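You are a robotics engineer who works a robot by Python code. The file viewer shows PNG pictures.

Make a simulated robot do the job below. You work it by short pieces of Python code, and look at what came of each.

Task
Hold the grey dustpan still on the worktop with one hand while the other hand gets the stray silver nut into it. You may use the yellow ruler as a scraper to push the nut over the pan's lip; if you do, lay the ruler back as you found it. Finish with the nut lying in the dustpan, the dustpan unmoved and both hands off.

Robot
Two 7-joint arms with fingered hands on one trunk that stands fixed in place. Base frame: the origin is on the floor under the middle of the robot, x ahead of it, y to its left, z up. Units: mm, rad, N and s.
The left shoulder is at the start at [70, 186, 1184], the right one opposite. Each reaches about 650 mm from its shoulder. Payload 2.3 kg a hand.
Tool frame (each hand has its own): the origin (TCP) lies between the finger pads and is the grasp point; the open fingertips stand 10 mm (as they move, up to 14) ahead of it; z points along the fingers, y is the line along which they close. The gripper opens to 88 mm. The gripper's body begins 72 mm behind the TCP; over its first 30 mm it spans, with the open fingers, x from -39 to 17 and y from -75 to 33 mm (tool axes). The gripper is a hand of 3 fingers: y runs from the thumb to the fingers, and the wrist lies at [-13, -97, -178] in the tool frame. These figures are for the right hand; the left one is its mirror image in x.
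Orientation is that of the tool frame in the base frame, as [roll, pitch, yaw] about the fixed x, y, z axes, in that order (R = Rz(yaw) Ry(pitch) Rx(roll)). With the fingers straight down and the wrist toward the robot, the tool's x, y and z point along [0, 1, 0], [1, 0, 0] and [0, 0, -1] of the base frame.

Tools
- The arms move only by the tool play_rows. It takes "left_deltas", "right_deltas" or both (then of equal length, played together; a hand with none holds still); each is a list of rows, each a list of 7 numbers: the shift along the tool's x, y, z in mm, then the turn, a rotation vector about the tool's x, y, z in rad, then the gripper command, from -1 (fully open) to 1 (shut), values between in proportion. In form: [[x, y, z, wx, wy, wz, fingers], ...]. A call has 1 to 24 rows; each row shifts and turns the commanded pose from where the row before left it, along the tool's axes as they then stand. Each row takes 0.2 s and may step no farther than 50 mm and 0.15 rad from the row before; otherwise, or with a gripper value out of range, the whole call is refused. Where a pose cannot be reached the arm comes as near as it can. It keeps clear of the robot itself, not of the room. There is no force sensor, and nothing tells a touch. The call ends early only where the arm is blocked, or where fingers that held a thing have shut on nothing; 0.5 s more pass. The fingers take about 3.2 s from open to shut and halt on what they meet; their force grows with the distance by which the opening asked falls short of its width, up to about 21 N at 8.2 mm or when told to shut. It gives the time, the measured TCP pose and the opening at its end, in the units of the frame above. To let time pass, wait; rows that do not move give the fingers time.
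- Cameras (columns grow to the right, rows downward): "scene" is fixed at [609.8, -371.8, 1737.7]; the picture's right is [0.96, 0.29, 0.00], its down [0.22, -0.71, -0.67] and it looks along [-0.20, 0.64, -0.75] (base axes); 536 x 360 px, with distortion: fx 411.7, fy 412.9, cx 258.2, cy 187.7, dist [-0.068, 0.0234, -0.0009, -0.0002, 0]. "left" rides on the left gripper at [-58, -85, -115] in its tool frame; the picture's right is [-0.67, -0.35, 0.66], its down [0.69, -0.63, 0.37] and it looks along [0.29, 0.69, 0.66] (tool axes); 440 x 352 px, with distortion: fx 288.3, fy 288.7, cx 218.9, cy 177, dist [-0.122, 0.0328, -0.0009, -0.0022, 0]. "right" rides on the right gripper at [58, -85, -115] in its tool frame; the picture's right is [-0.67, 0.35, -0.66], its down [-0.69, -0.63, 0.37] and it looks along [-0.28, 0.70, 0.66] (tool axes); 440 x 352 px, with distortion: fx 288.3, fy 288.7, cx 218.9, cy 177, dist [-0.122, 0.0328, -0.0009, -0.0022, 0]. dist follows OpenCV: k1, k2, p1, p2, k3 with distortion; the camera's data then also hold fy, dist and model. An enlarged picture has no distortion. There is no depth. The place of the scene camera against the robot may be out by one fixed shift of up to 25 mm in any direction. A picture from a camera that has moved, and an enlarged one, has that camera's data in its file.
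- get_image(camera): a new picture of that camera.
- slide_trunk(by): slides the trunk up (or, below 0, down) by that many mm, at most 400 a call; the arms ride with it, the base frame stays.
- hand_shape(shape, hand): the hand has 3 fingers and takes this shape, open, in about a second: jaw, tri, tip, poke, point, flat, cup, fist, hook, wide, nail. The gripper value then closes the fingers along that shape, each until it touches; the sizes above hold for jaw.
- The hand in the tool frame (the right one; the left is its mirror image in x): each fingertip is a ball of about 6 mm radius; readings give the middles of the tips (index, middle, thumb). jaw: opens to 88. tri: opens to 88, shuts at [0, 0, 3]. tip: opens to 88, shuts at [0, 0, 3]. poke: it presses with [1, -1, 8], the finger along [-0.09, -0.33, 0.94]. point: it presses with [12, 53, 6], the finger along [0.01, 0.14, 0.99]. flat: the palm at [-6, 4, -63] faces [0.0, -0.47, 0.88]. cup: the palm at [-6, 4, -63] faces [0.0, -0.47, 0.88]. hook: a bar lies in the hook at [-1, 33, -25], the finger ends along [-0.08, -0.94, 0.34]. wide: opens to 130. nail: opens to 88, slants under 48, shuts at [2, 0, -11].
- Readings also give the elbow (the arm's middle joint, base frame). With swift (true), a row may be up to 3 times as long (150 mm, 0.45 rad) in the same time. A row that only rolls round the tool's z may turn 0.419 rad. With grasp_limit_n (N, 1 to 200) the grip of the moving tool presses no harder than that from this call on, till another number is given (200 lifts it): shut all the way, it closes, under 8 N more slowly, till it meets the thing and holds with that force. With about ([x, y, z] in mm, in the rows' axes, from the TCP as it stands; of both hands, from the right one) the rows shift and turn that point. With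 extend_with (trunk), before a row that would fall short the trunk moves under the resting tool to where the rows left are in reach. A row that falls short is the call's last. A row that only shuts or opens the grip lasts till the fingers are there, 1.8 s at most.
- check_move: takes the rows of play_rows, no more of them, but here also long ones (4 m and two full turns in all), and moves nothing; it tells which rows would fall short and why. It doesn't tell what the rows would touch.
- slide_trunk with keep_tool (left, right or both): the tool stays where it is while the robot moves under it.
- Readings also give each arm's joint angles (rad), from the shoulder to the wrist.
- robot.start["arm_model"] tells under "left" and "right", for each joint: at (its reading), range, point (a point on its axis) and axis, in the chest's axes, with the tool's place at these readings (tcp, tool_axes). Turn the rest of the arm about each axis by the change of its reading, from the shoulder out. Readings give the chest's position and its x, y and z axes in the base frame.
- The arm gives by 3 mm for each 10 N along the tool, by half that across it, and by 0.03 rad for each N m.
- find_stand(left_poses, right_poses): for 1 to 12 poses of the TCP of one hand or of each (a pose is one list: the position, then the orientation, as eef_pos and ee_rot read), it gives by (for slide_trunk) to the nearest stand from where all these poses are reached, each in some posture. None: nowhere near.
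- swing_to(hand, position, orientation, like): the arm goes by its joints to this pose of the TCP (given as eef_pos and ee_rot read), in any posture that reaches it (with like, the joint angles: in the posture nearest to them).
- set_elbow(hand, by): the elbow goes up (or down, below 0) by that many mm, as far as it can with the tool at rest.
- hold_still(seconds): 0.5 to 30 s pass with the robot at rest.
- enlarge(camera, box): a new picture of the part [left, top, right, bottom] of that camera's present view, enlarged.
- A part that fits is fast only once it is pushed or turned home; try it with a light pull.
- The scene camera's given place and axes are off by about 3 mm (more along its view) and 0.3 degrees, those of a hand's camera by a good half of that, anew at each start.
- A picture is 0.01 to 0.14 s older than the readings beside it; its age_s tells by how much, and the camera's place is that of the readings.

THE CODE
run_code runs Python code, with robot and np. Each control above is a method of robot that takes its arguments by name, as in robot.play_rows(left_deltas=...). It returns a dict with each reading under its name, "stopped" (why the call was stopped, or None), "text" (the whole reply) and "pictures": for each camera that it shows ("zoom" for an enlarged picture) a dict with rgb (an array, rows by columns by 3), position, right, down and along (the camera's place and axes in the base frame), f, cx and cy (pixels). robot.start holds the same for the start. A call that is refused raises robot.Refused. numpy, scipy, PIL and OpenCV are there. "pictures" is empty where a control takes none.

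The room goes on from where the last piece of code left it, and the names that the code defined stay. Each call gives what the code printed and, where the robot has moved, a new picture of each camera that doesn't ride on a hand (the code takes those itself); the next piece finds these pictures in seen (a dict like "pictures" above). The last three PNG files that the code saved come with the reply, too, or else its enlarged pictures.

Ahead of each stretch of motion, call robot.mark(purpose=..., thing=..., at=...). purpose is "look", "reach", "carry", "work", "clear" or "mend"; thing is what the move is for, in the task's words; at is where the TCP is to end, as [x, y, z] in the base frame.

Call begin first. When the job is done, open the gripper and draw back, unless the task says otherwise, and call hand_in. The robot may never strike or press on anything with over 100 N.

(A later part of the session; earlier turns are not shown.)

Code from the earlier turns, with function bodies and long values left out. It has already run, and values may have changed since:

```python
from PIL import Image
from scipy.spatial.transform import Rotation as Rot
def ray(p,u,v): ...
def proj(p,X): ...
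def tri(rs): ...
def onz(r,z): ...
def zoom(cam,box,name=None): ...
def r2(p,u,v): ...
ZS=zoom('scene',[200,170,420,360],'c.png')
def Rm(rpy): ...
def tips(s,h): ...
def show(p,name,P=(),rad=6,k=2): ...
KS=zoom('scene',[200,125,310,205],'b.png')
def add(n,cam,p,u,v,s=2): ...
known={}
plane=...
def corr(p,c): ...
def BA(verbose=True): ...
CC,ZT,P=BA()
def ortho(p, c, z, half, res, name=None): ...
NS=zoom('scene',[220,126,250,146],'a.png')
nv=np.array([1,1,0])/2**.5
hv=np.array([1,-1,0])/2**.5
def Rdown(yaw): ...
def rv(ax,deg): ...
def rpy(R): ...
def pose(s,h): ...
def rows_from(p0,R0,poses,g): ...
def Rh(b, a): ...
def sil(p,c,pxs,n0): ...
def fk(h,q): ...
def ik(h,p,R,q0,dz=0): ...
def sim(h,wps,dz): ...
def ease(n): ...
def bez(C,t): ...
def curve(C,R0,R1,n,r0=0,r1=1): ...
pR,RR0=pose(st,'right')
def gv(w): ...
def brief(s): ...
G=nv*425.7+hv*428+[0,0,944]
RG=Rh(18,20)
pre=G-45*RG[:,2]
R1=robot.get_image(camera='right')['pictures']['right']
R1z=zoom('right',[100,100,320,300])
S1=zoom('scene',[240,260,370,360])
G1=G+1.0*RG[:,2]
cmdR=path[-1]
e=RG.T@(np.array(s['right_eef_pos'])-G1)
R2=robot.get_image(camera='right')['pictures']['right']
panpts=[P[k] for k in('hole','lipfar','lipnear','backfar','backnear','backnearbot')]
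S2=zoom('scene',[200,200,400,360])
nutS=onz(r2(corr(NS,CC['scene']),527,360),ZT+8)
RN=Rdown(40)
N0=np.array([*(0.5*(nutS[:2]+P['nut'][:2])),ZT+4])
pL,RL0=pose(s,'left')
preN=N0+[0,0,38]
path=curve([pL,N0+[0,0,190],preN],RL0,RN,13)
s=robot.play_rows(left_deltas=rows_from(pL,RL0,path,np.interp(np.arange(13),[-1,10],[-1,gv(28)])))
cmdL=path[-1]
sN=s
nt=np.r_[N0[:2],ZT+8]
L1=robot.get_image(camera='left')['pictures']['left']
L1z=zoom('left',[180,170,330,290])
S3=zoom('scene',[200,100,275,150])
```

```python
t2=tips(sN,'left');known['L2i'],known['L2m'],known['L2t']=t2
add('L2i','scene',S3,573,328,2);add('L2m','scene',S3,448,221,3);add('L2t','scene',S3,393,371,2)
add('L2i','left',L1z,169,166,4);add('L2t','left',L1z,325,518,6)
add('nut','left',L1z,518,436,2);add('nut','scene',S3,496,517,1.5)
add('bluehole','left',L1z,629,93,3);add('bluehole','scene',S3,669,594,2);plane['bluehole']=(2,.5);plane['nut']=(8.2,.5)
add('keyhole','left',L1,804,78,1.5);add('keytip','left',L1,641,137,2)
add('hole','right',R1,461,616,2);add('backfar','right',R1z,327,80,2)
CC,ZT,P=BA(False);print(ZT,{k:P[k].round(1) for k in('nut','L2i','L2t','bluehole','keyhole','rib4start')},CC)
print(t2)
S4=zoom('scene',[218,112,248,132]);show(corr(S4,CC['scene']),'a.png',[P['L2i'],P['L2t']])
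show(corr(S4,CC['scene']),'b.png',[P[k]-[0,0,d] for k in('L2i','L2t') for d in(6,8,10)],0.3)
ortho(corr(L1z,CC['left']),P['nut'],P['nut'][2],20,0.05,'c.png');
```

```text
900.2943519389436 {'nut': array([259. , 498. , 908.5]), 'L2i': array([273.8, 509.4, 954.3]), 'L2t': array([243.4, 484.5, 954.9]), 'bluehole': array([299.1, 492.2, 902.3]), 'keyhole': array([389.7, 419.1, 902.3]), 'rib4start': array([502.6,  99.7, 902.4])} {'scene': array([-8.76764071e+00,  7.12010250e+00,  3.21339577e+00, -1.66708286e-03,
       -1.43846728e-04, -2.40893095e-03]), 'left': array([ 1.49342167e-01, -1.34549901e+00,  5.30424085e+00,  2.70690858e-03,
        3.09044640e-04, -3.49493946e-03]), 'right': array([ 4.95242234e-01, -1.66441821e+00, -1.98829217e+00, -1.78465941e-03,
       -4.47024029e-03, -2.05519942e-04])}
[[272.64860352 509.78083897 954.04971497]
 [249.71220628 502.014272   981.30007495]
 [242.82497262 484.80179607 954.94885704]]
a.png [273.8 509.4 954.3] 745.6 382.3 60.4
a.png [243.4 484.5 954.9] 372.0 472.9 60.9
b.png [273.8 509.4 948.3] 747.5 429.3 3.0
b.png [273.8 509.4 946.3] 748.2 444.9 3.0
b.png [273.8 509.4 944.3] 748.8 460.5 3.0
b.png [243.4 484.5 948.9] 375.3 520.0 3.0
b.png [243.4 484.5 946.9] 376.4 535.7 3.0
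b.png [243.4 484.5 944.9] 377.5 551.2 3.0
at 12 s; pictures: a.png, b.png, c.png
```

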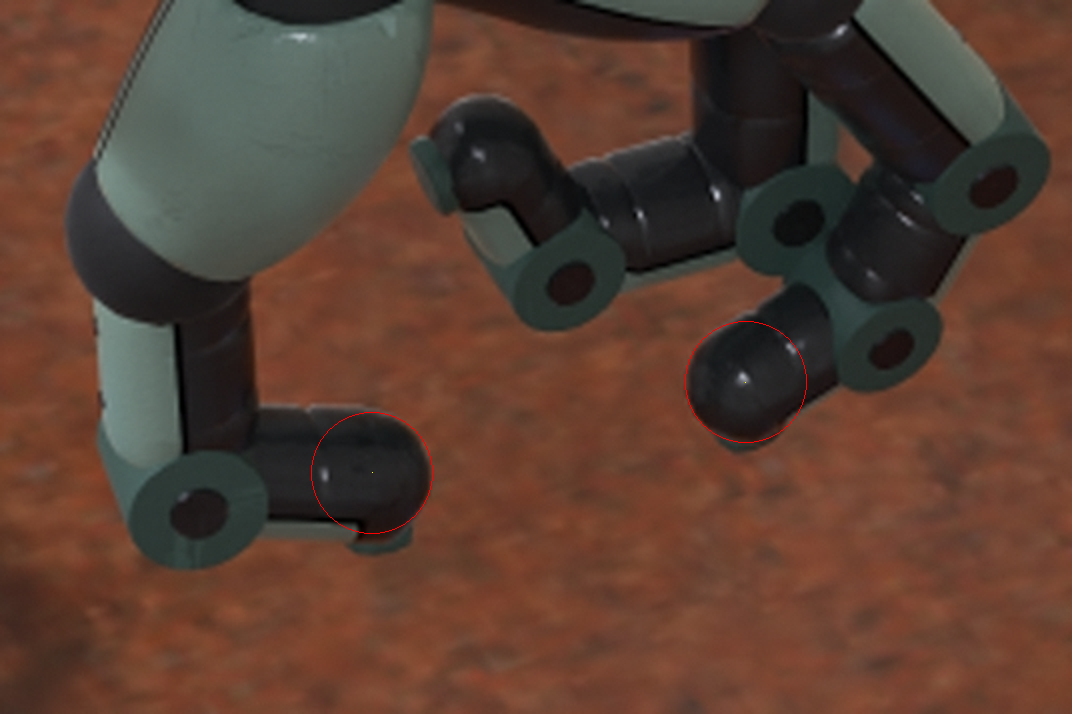

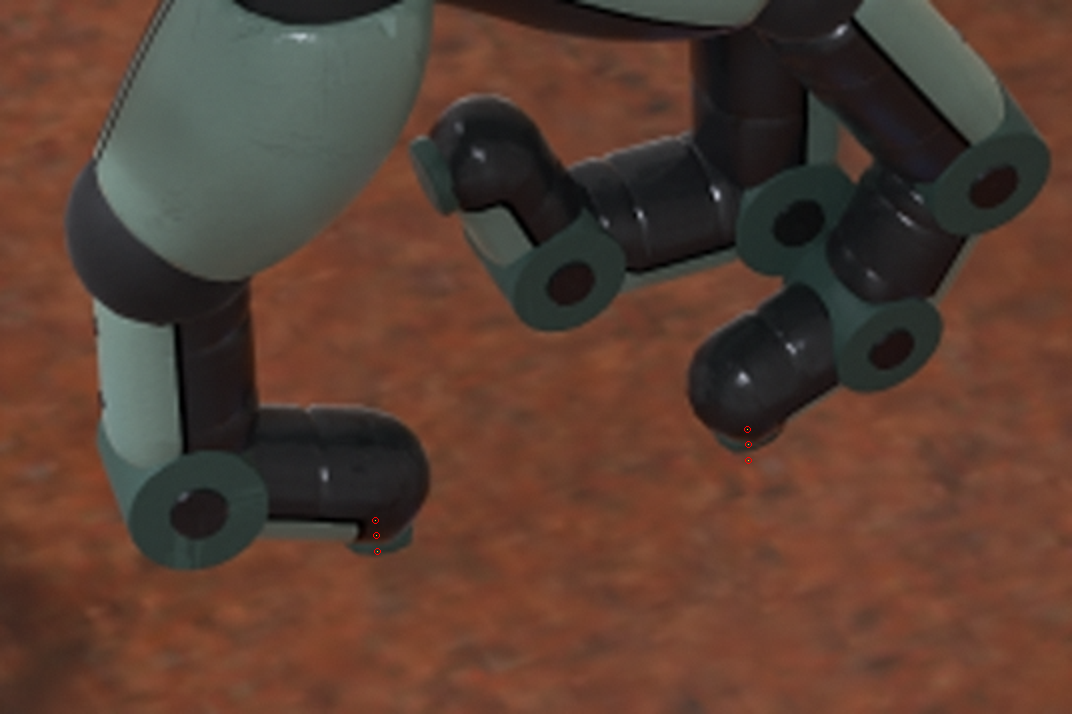

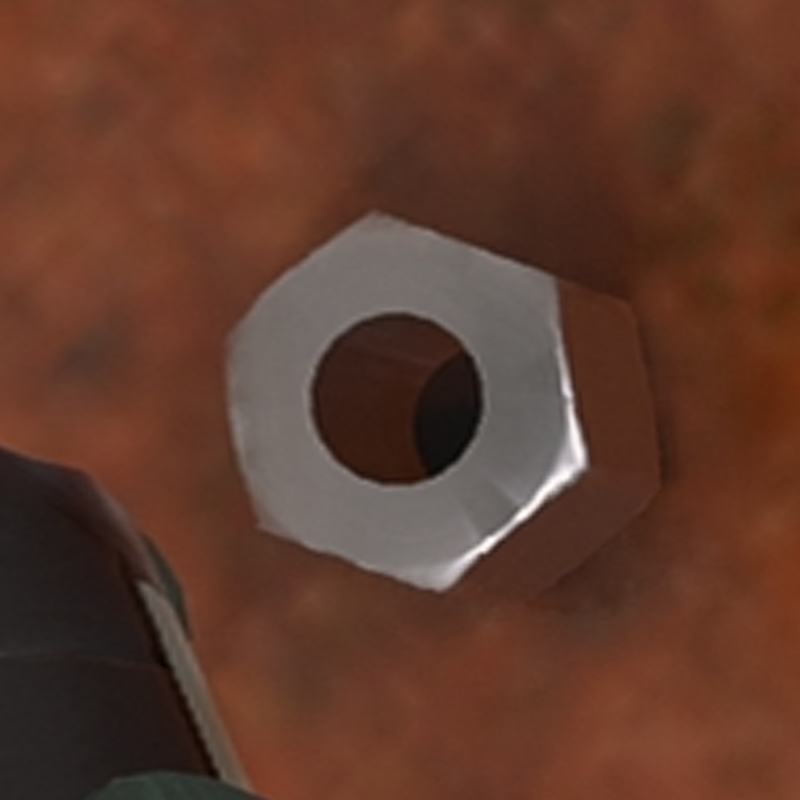

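```python
mid=(P['L2i']+P['L2t'])/2
d=np.r_[P['nut'][:2]-mid[:2],ZT+5-mid[2]];print(d)
tgt=cmdL[0]+d
robot.mark(purpose='reach',thing='silver nut',at=[float(x) for x in tgt])
path=[(cmdL[0]+d*[min(1,2*f),min(1,2*f),f],RN) for f in(0.15,0.42,0.68,0.86,0.96,1)]
rows=rows_from(*cmdL,path,gv(28))+[[0,0,0,0,0,0,1]]
s=robot.play_rows(left_deltas=rows,grasp_limit_n=5);cmdL=path[-1]
brief(s);print(tgt,tips(s,'left'))
L2z=zoom('left',[160,170,310,290]);show(corr(L2z,CC['left']),'b.png',list(tips(s,'left'))+[P['nut']])
S5=zoom('scene',[212,118,262,152]);show(corr(S5,CC['scene']),'c.png',[P['nut']],1)
```

```text
[  0.34278708   1.0472754  -49.33039638]
t: 15.5
left_eef_pos: [259.5, 498.3, 894.3]
left_ee_rot: [3.139, 0.0, 2.271]
left_gripper_width: 15.0
left_shape: nail
left_fingertips: [[-3.3, 12.5, -11.0], [7.4, -3.0, -43.6], [-1.5, -13.8, -12.4]]
left_joint angles: [2.091, 0.681, -0.885, 1.873, -0.826, 0.792, 0.763]
left_elbow: [222.2, 342.7, 1254.0]
right_eef_pos: [603.1, -2.6, 941.7]
right_ee_rot: [2.808, 0.329, 2.244]
right_gripper_width: 18.3
right_shape: jaw
right_fingertips: [[4.6, 13.7, 3.0], [-9.5, 14.8, 3.2], [0.6, -17.9, 3.3]]
right_joint angles: [1.524, 0.073, 1.018, 0.853, 0.855, 0.25, -2.344]
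right_elbow: [299.1, -183.4, 1162.9]
left joints allow a turn about the tool's z of: [1.571, -2.618]
trunk travel left (down, up): [-742.0, 98.0]
chest position: [5.4, 1.7, 1184.9]
chest axes: [[1.0, 0.0001, -0.0045], [-0.0001, 1.0, -0.0019], [0.0045, 0.0019, 1.0]]
[259.02037237 498.78895158 892.35123756] [[271.16347837 503.81271791 905.33237116]
 [252.35106868 501.95290756 937.89207551]
 [249.88899978 488.23989393 906.66417975]]
b.png [271.2 503.8 905.3] 330.6 232.4 66.9
b.png [252.4 502.  937.9] 3.8 349.3 83.6
b.png [249.9 488.2 906.7] 417.2 481.0 76.7
b.png [259.  498.  908.5] 330.7 358.8 72.0
c.png [259.  498.  908.5] 487.1 380.9 7.0
at 16 s; pictures: scene, b.png, c.png
```

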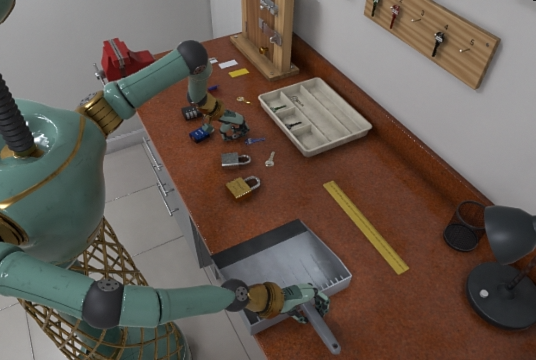

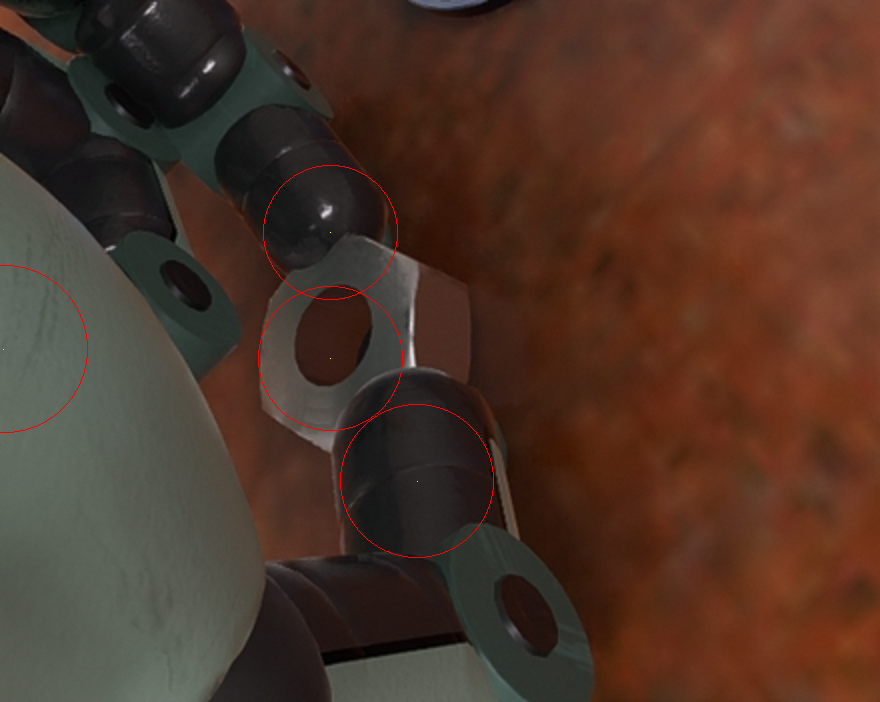

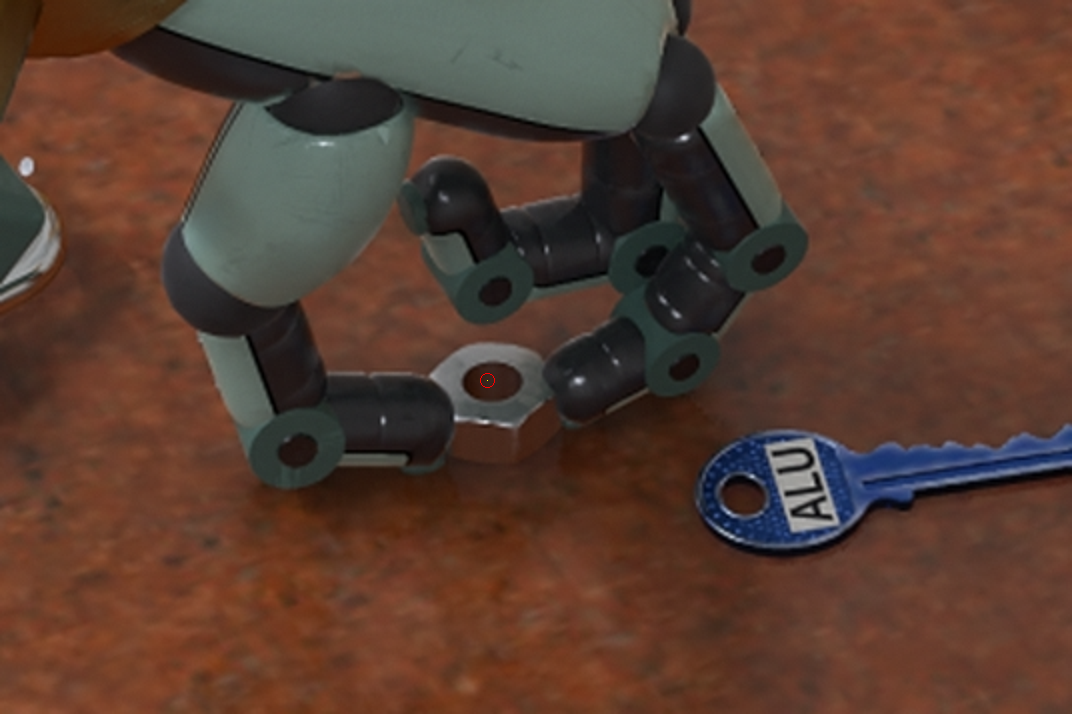

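```python
PLc=nv*440.7+hv*282+[0,0,cmdL[0][2]+3.5];RP=Rdown(-5)
robot.mark(purpose='carry',thing='silver nut',at=[float(x) for x in PLc])
path=[(cmdL[0]+[0,0,8*i],RN) for i in range(1,5)]
s=robot.play_rows(left_deltas=rows_from(*cmdL,path,1));cmdL=path[-1]
brief(s);print(cmdL[0])
L3z=zoom('left',[160,170,310,290]);show(corr(L3z,CC['left']),'a.png')
S6=zoom('scene',[208,108,262,148]);show(corr(S6,CC['scene']),'b.png')
S2=zoom('scene',[200,200,400,360]);show(corr(S2,CC['scene']),'c.png',panpts,3)
preP=PLc+[0,0,22]
path=curve([cmdL[0],cmdL[0]+[0,0,65],preP+[0,0,90],preP],RN,RP,18,0.08,0.85)
print(np.array([p for p,_ in path]).round())
print(robot.check_move(left_deltas=rows_from(*cmdL,path+[(PLc,RP)],1))['text'])
pr,Rr=pose(s,'right');camR=pr+Rr@[58,-85,-115]
print('cam gap',min(np.linalg.norm(p+R@[-58,-85,-115]-camR) for p,R in path+[(PLc,RP)]),camR)
```

```text
t: 16.7
left_eef_pos: [258.3, 499.5, 924.5]
left_ee_rot: [3.141, -0.001, 2.271]
left_gripper_width: 13.9
left_shape: nail
left_fingertips: [[-3.3, 12.5, -11.0], [7.0, -3.2, -47.5], [-1.5, -13.8, -12.4]]
left_joint angles: [2.217, 0.613, -0.993, 1.936, -0.925, 0.773, 0.833]
left_elbow: [217.9, 333.5, 1278.2]
right_eef_pos: [603.1, -2.2, 941.8]
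right_ee_rot: [2.808, 0.329, 2.244]
right_gripper_width: 17.6
right_shape: jaw
right_fingertips: [[3.9, 13.9, 3.0], [-9.5, 14.8, 3.2], [0.6, -17.9, 3.3]]
right_joint angles: [1.524, 0.077, 1.019, 0.857, 0.853, 0.25, -2.342]
right_elbow: [297.2, -185.6, 1160.5]
left joints allow a turn about the tool's z of: [1.745, -2.618]
trunk travel left (down, up): [-742.0, 98.0]
chest position: [6.5, 2.8, 1185.5]
chest axes: [[1.0, 0.0001, -0.0046], [-0.0001, 1.0, -0.0028], [0.0046, 0.0028, 1.0]]
[259.02037237 498.78895158 924.35123756]
c.png [659.8 -57.5 958.1] 696.3 644.5 7.0
c.png [512.1 259.5 900. ] 522.8 80.0 5.2
c.png [342.2  89.  900.1] 139.7 246.9 5.6
c.png [665.7 108.6 947.6] 763.8 329.8 6.1
c.png [493.7 -64.1 946.4] 320.8 558.0 6.7
c.png [494.5 -65.1 900.4] 322.8 601.2 6.4
[[259. 498. 929.]
 [263. 492. 939.]
 [273. 478. 949.]
 [286. 457. 958.]
 [303. 432. 965.]
 [321. 403. 971.]
 [342. 371. 975.]
 [364. 338. 978.]
 [387. 303. 979.]
 [409. 268. 979.]
 [431. 235. 977.]
 [452. 203. 972.]
 [471. 174. 966.]
 [487. 149. 958.]
 [500. 129. 947.]
 [508. 117. 934.]
 [511. 113. 922.]
 [511. 112. 918.]]
every row is in reach
left fingertips at the last pose, as now bent (base frame): [[522.0, 108.0, 907.0], [508.0, 120.0, 944.0], [496.0, 112.0, 908.0]]
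cam gap 84.67441106309593 [460.36217493 -12.42181039 999.55316344]
at 17 s; pictures: scene, a.png, b.png, c.png
```

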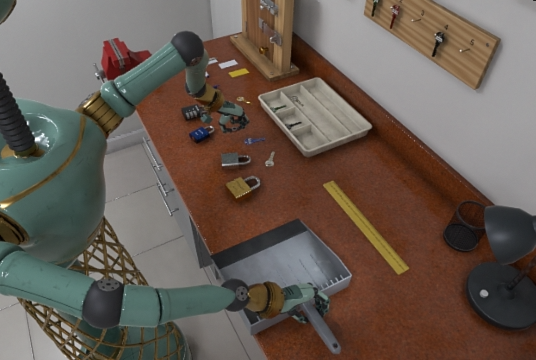

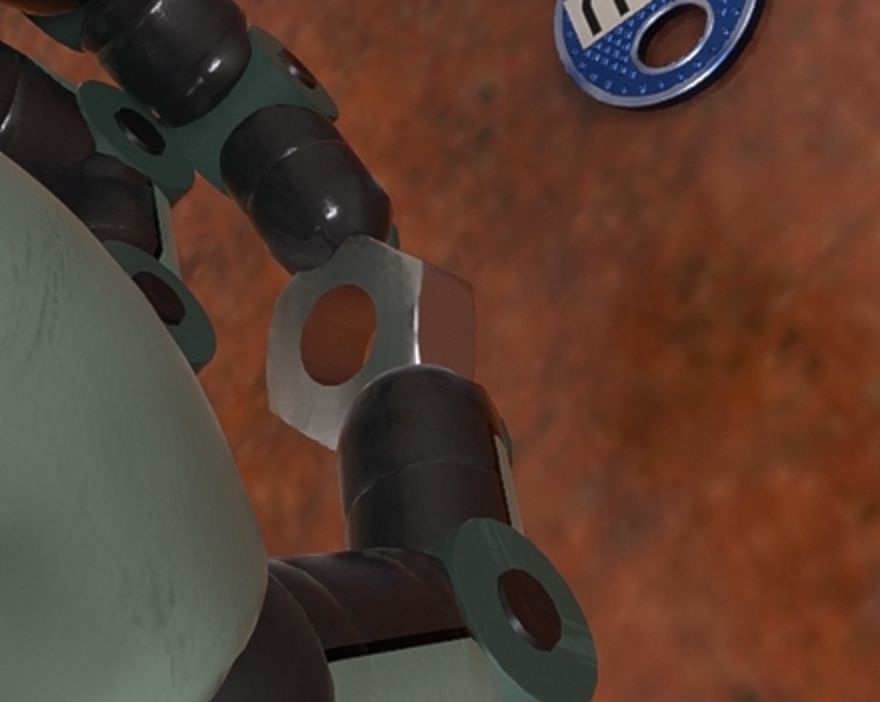

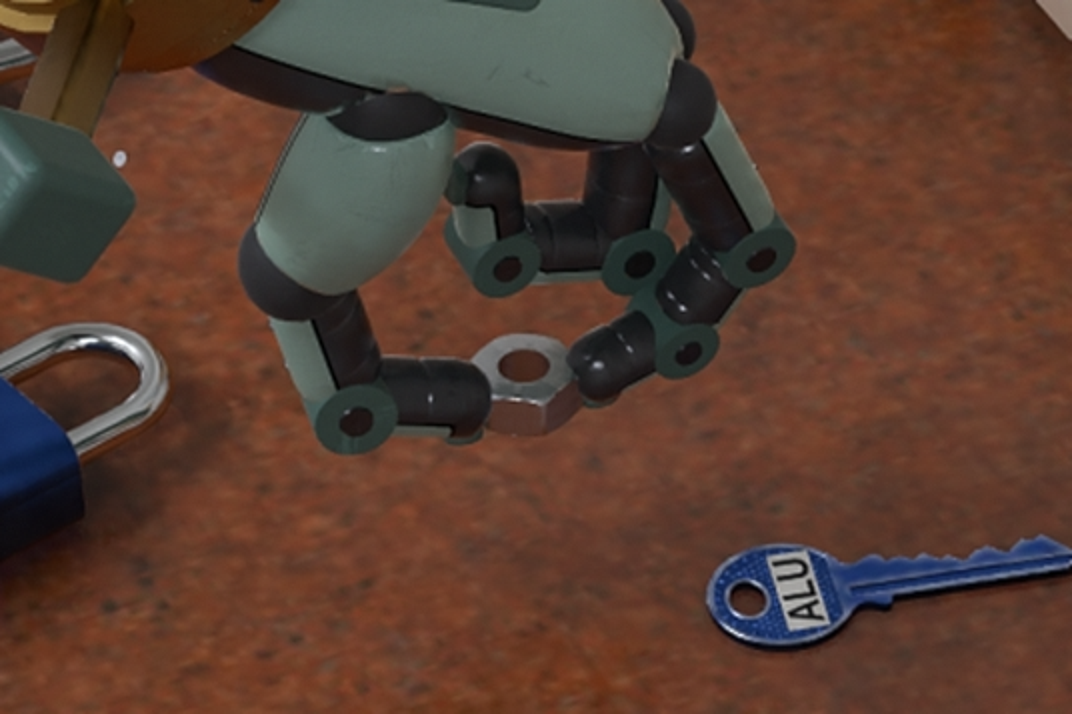

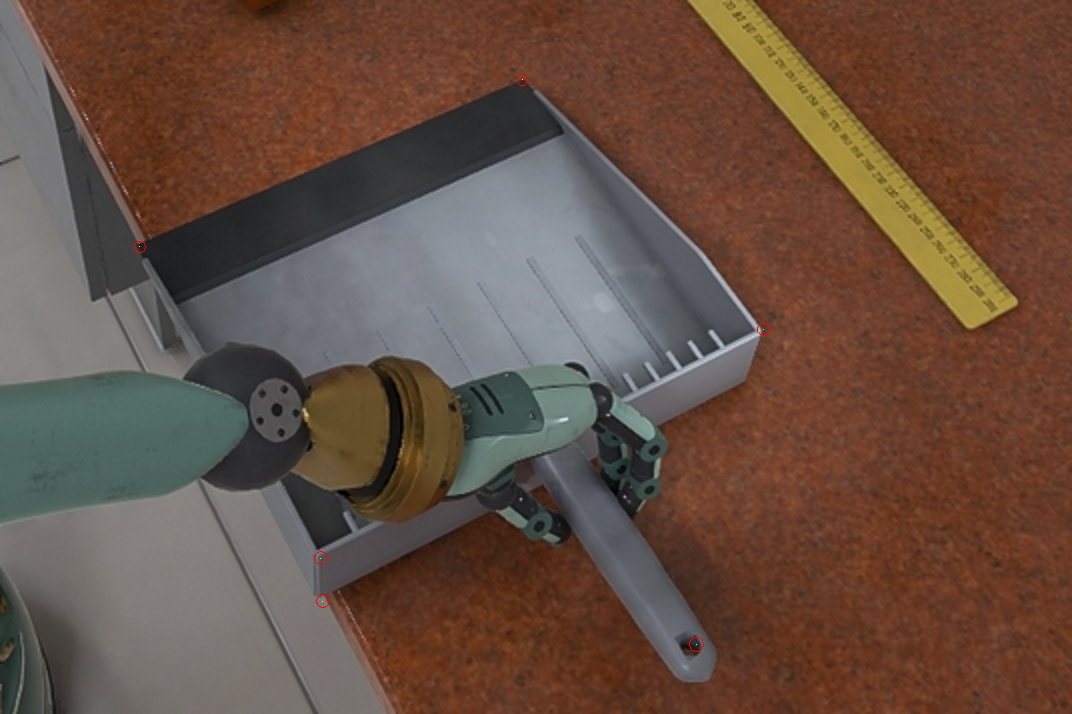

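```python
PLc=nv*440.7+hv*278+[0,0,897.3]
robot.mark(purpose='carry',thing='silver nut',at=[float(x) for x in PLc])
path=curve([cmdL[0],cmdL[0]+[0,0,70],PLc+[-70,110,110],PLc+[0,0,100],PLc],RN,RP,22,0.06,0.8)
print(np.array([p for p,_ in path]).round())
rows=rows_from(*cmdL,path,1)
c=robot.check_move(left_deltas=rows)['text'];print(c)
if c.startswith('every row'):
    s=robot.play_rows(left_deltas=rows);cmdL=path[-1]
    brief(s)
    L4z=zoom('left',[140,150,340,310]);show(corr(L4z,CC['left']),'a.png')
    S7=zoom('scene',[255,230,325,280]);show(corr(S7,CC['scene']),'b.png')
    S2=zoom('scene',[200,200,400,360]);show(corr(S2,CC['scene']),'c.png',panpts,3)
```

```text
[[259. 499. 927.]
 [261. 496. 936.]
 [266. 488. 946.]
 [275. 474. 956.]
 [287. 456. 964.]
 [301. 434. 971.]
 [317. 410. 977.]
 [334. 384. 982.]
 [352. 356. 986.]
 [371. 327. 988.]
 [391. 297. 990.]
 [410. 267. 989.]
 [429. 238. 987.]
 [447. 210. 984.]
 [464. 183. 977.]
 [479. 160. 968.]
 [492. 140. 956.]
 [501. 126. 940.]
 [506. 119. 923.]
 [508. 116. 909.]
 [508. 115. 900.]
 [508. 115. 897.]]
every row is in reach
left fingertips at the last pose, as now bent (base frame): [[520.0, 111.0, 908.0], [505.0, 123.0, 945.0], [494.0, 115.0, 909.0]]
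t: 21.3
left_eef_pos: [506.5, 112.0, 898.7]
left_ee_rot: [3.14, -0.004, 1.486]
left_gripper_width: 14.0
left_shape: nail
left_fingertips: [[-3.3, 12.5, -11.0], [7.0, -3.2, -47.5], [-1.5, -13.8, -12.4]]
left_joint angles: [1.967, -0.379, -0.216, 1.491, -0.735, 0.241, 1.072]
left_elbow: [275.0, 108.6, 1245.7]
right_eef_pos: [602.5, -2.0, 943.0]
right_ee_rot: [2.809, 0.329, 2.241]
right_gripper_width: 16.7
right_shape: jaw
right_fingertips: [[3.9, 13.9, 3.0], [-9.0, 15.6, 4.3], [0.2, -17.3, 2.8]]
right_joint angles: [1.524, 0.073, 1.025, 0.86, 0.843, 0.258, -2.337]
right_elbow: [298.3, -181.2, 1161.4]
left joints allow a turn about the tool's z of: [0.349, 0.0]
trunk travel left (down, up): [-742.0, 98.0]
chest position: [8.3, -0.6, 1184.9]
chest axes: [[1.0, 0.0, -0.0062], [0.0, 1.0, -0.0001], [0.0062, 0.0001, 1.0]]
c.png [659.8 -57.5 958.1] 696.3 644.5 7.0
c.png [512.1 259.5 900. ] 522.8 80.0 5.2
c.png [342.2  89.  900.1] 139.7 246.9 5.6
c.png [665.7 108.6 947.6] 763.8 329.8 6.1
c.png [493.7 -64.1 946.4] 320.8 558.0 6.7
c.png [494.5 -65.1 900.4] 322.8 601.2 6.4
at 21 s; pictures: scene, a.png, b.png, c.png
```

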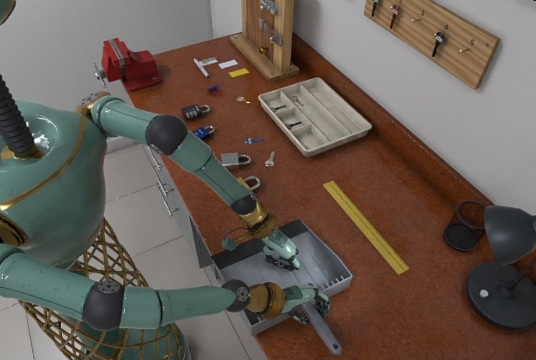

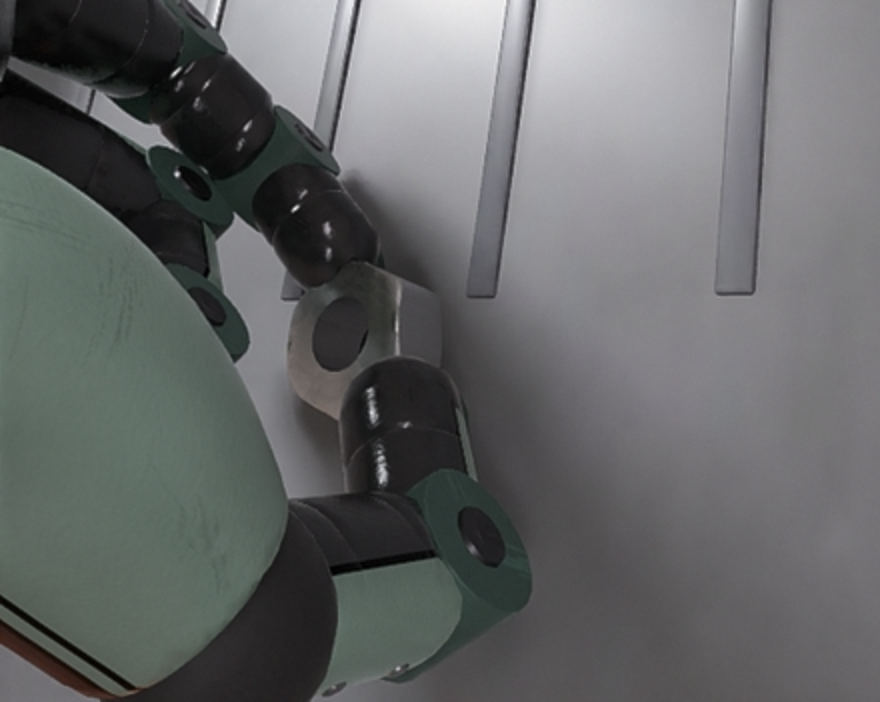

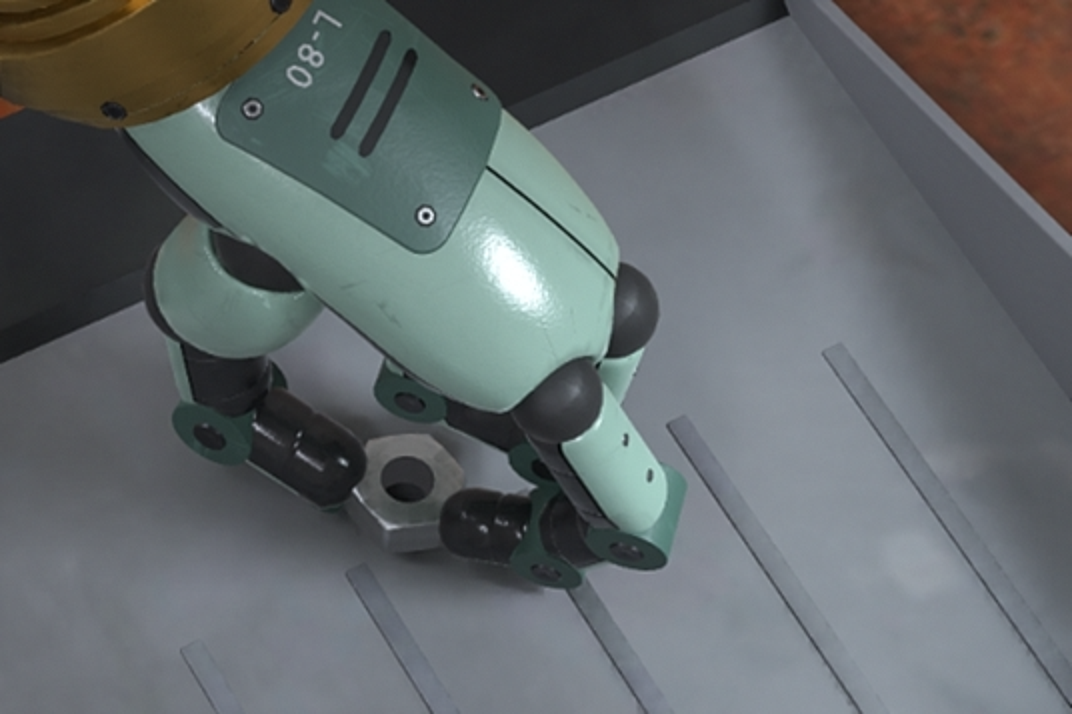

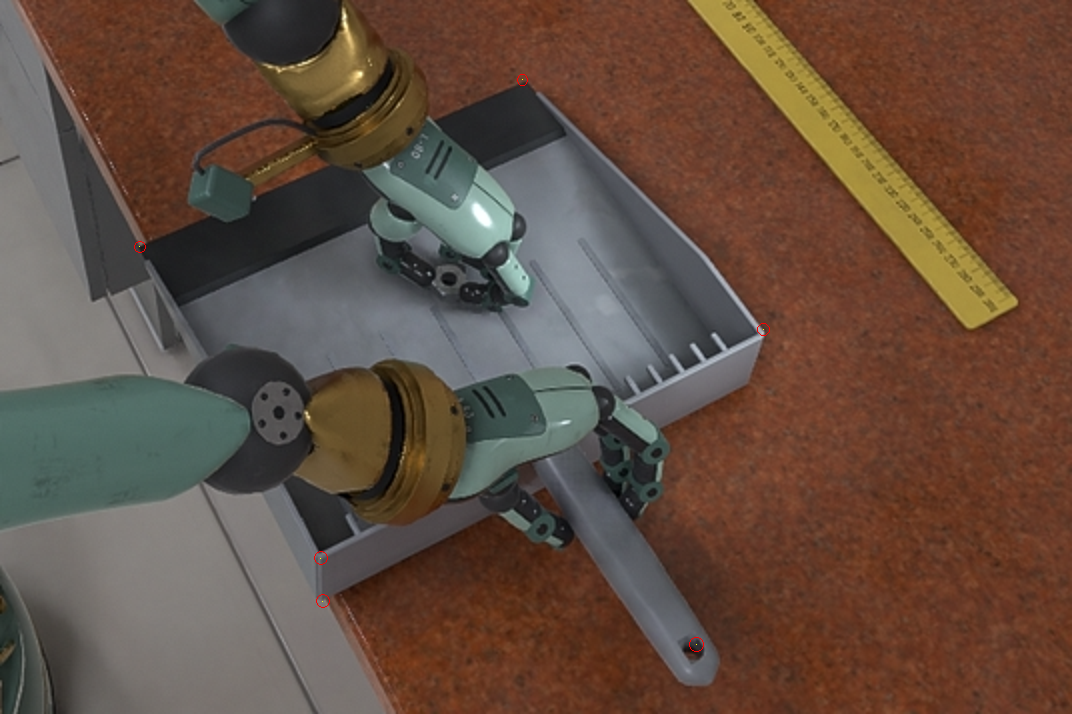

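```python
p1=cmdL[0]-[0,0,1.5]
s=robot.play_rows(left_deltas=rows_from(*cmdL,[(p1,RP)],1)+[[0,0,0,0,0,0,gv(30)]]);cmdL=(p1,RP)
print(s['left_eef_pos'],s['left_gripper_width'],s['right_gripper_width'],s['stopped'])
if s['left_gripper_width']>25:
    endL=np.array([400,260,1070.])
    robot.mark(purpose='clear',thing='silver nut',at=[float(x) for x in endL])
    path=curve([p1,p1+[0,0,110],endL],RP,Rdown(5),12,0.2,1)
    s=robot.play_rows(left_deltas=rows_from(*cmdL,path,gv(np.interp(np.arange(12),[2,11],[30,88]))));cmdL=path[-1]
brief(s)
S7=zoom('scene',[255,230,325,280]);show(corr(S7,CC['scene']),'b.png')
S2=zoom('scene',[200,200,400,360]);show(corr(S2,CC['scene']),'c.png',[P[k] for k in('hole','lipfar','lipnear','backfar','backnear','backnearbot')],3)
```

```text
[509.3, 114.0, 898.0] 32.7 16.7 None
t: 25.8
left_eef_pos: [398.7, 260.4, 1072.9]
left_ee_rot: [3.138, 0.0, 1.655]
left_gripper_width: 81.7
left_shape: nail
left_fingertips: [[0.2, 49.3, 2.2], [6.4, -2.5, -40.2], [-0.3, -49.7, 0.8]]
left_joint angles: [2.939, 0.312, -0.187, 2.169, -1.086, -0.122, 0.791]
left_elbow: [134.4, 260.0, 1389.8]
right_eef_pos: [602.4, -3.3, 941.9]
right_ee_rot: [2.808, 0.329, 2.243]
right_gripper_width: 16.7
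right_shape: jaw
right_fingertips: [[4.4, 13.8, 4.0], [-8.8, 15.8, 3.3], [-1.6, -17.3, 2.1]]
right_joint angles: [1.522, 0.073, 1.019, 0.855, 0.85, 0.253, -2.34]
right_elbow: [298.3, -181.2, 1161.4]
left joints allow a turn about the tool's z of: [2.443, -1.222]
trunk travel left (down, up): [-742.0, 98.0]
chest position: [6.3, 2.9, 1184.9]
chest axes: [[1.0, 0.0, -0.0052], [0.0, 1.0, -0.0016], [0.0052, 0.0016, 1.0]]
c.png [659.2 -57.7 959. ] 695.1 643.6 7.0
c.png [511.9 259.6 900.4] 522.5 79.2 5.2
c.png [342.2  89.2 900.6] 139.7 246.1 5.6
c.png [665.4 108.8 947.4] 763.3 329.6 6.1
c.png [493.4 -63.8 946.8] 320.4 556.9 6.7
c.png [494.3 -64.9 900.9] 322.4 600.0 6.4
at 26 s; pictures: scene, b.png, c.png
```

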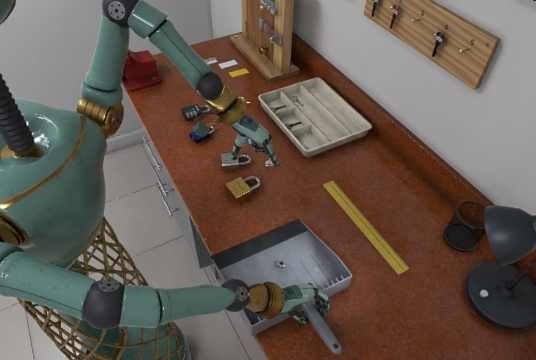

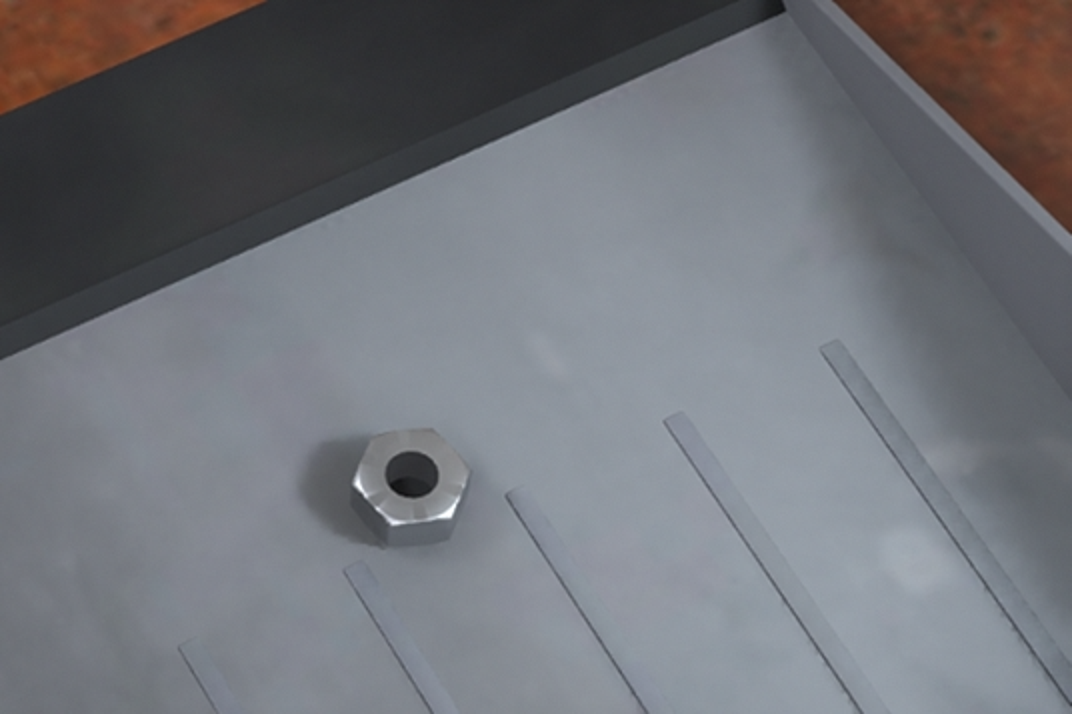

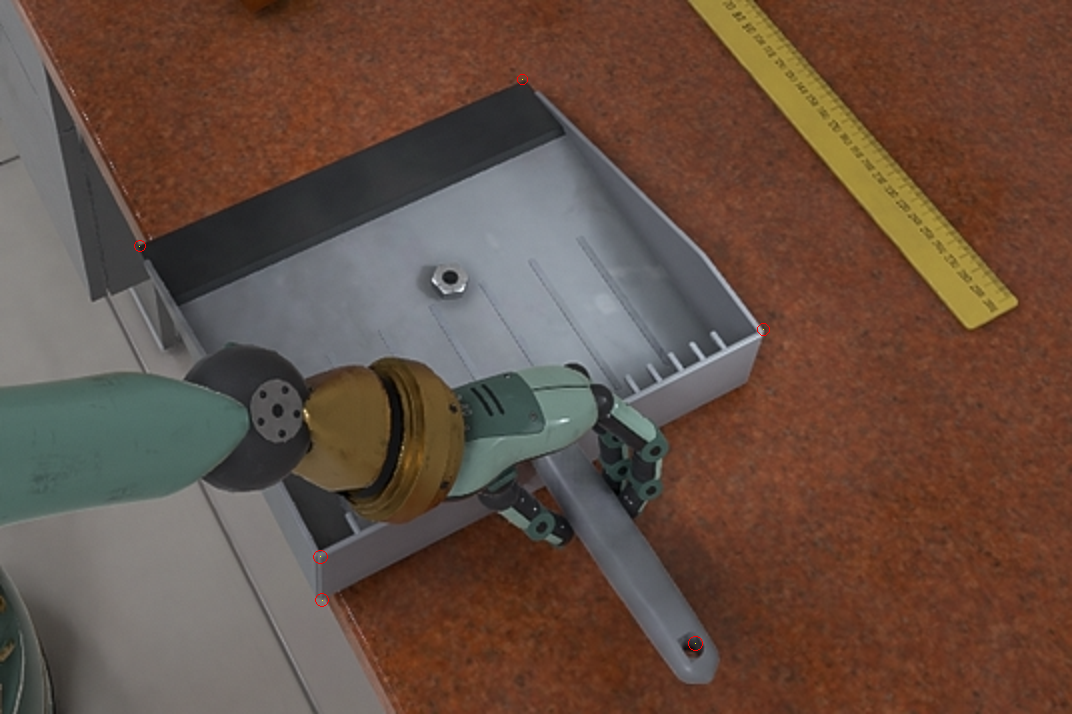

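```python
endR=np.array([480,-45,1100.])
robot.mark(purpose='clear',thing='grey dustpan',at=[float(x) for x in endR])
path=curve([cmdR[0],cmdR[0]-110*RG[:,2]+[0,0,15],endR],RG,rv([0,0,1],-20)@Rh(12,10),12,0.3,1)
rows=[[0,0,0,0,0,0,gv(50)]]+rows_from(*cmdR,path,gv(np.interp(np.arange(12),[2,9],[50,88])))
c=robot.check_move(right_deltas=rows)['text'];print(c)
if c.startswith('every row'):
    s=robot.play_rows(right_deltas=rows);brief(s)
S2=zoom('scene',[200,200,400,360]);show(corr(S2,CC['scene']),'a.png',[P[k] for k in('hole','lipfar','lipnear','backfar','backnear','backnearbot')],3)
E=zoom('scene',[200,125,310,205]);Image.fromarray(np.vstack([KS['rgb'],E['rgb']])).save('b.png')
E=zoom('scene',[200,170,420,360]);Image.fromarray((ZS['rgb']//2+E['rgb']//2)).resize((1072,714),Image.BICUBIC).save('c.png')
```

```text
every row is in reach
right fingertips at the last pose, as now bent (base frame): [[490.0, -37.0, 1098.0], [497.0, -48.0, 1101.0], [464.0, -54.0, 1094.0]]
t: 30.6
left_eef_pos: [400.0, 260.1, 1071.0]
left_ee_rot: [3.138, -0.001, 1.655]
left_gripper_width: 81.7
left_shape: nail
left_fingertips: [[0.2, 49.3, 2.2], [6.4, -2.5, -40.2], [-0.3, -49.7, 0.8]]
left_joint angles: [2.934, 0.314, -0.185, 2.164, -1.086, -0.124, 0.789]
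left_elbow: [140.1, 259.6, 1394.0]
right_eef_pos: [479.8, -47.2, 1099.1]
right_ee_rot: [2.926, 0.17, 1.973]
right_gripper_width: 86.0
right_shape: jaw
right_fingertips: [[4.9, 48.5, 2.2], [-10.6, 50.3, 2.8], [-0.1, -50.1, 1.2]]
right_joint angles: [2.105, 0.497, 1.216, 1.85, 1.14, 0.991, -2.046]
right_elbow: [253.2, -277.7, 1284.8]
right joints allow a turn about the tool's z of: [1.92, -0.524]
trunk travel left (down, up): [-742.0, 98.0]
chest position: [5.7, 0.1, 1184.4]
chest axes: [[1.0, 0.0, -0.0044], [0.0, 1.0, -0.0009], [0.0044, 0.0009, 1.0]]
a.png [659.2 -57.7 959. ] 695.1 643.6 7.0
a.png [511.9 259.6 900.4] 522.5 79.2 5.2
a.png [342.2  89.2 900.6] 139.7 246.1 5.6
a.png [665.4 108.8 947.4] 763.3 329.6 6.1
a.png [493.4 -63.8 946.8] 320.4 556.9 6.7
a.png [494.3 -64.9 900.9] 322.4 600.0 6.4
at 31 s; pictures: scene, a.png, b.png, c.png
```

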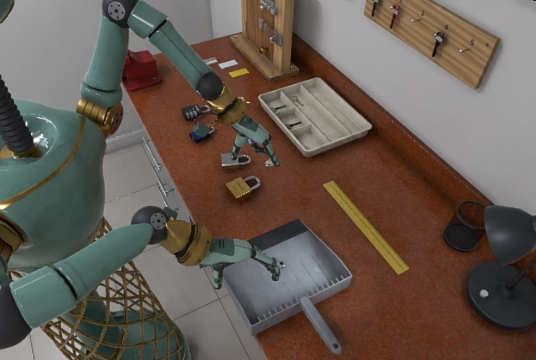

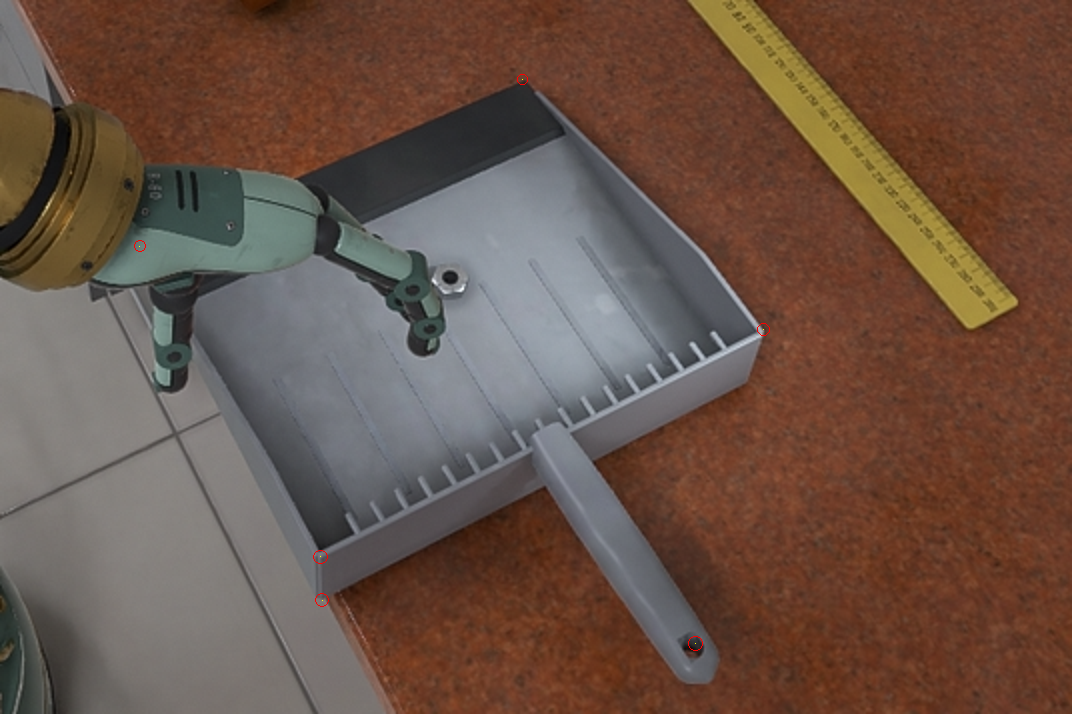

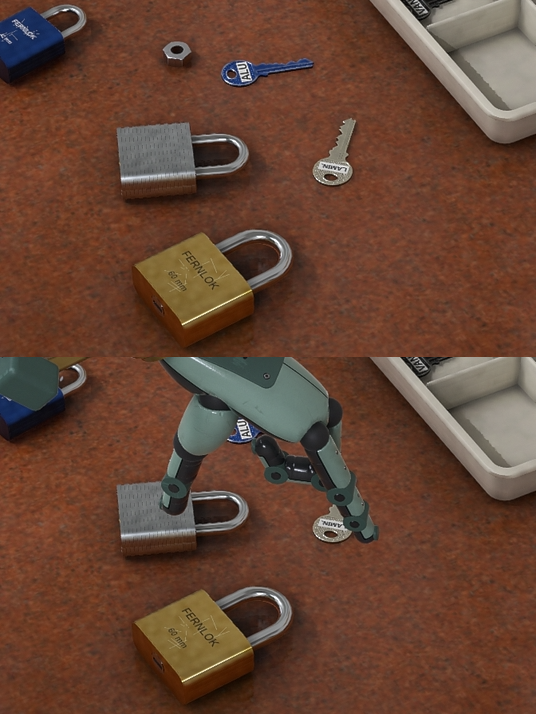

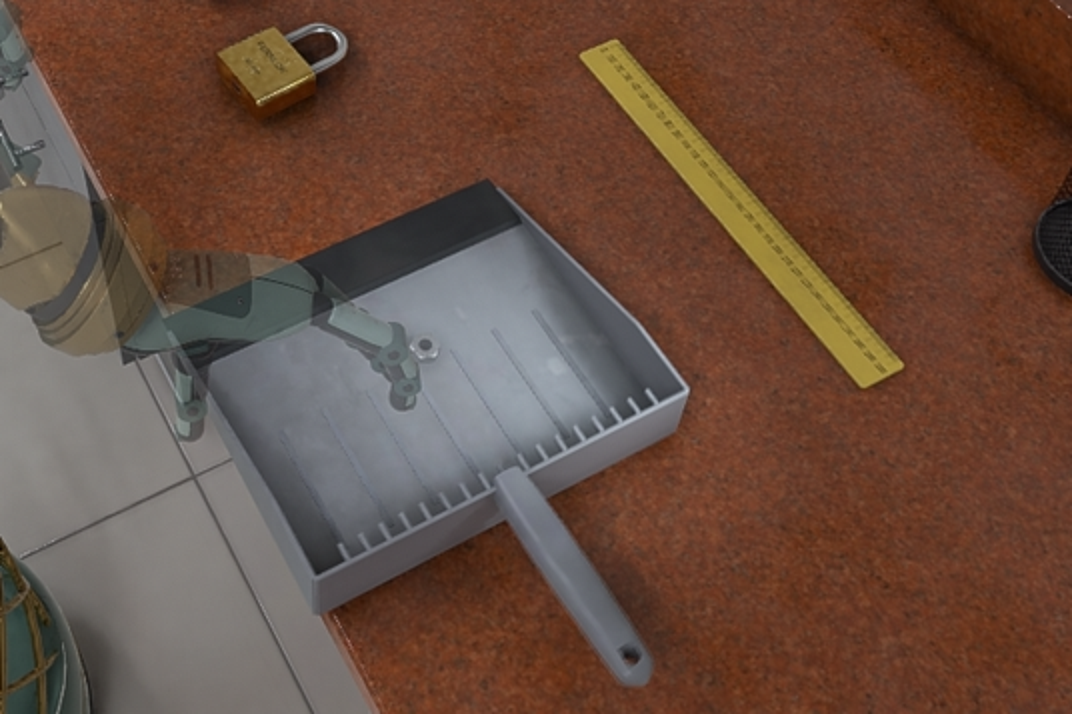

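Request:
hand_in()

```text
Handed in.
```

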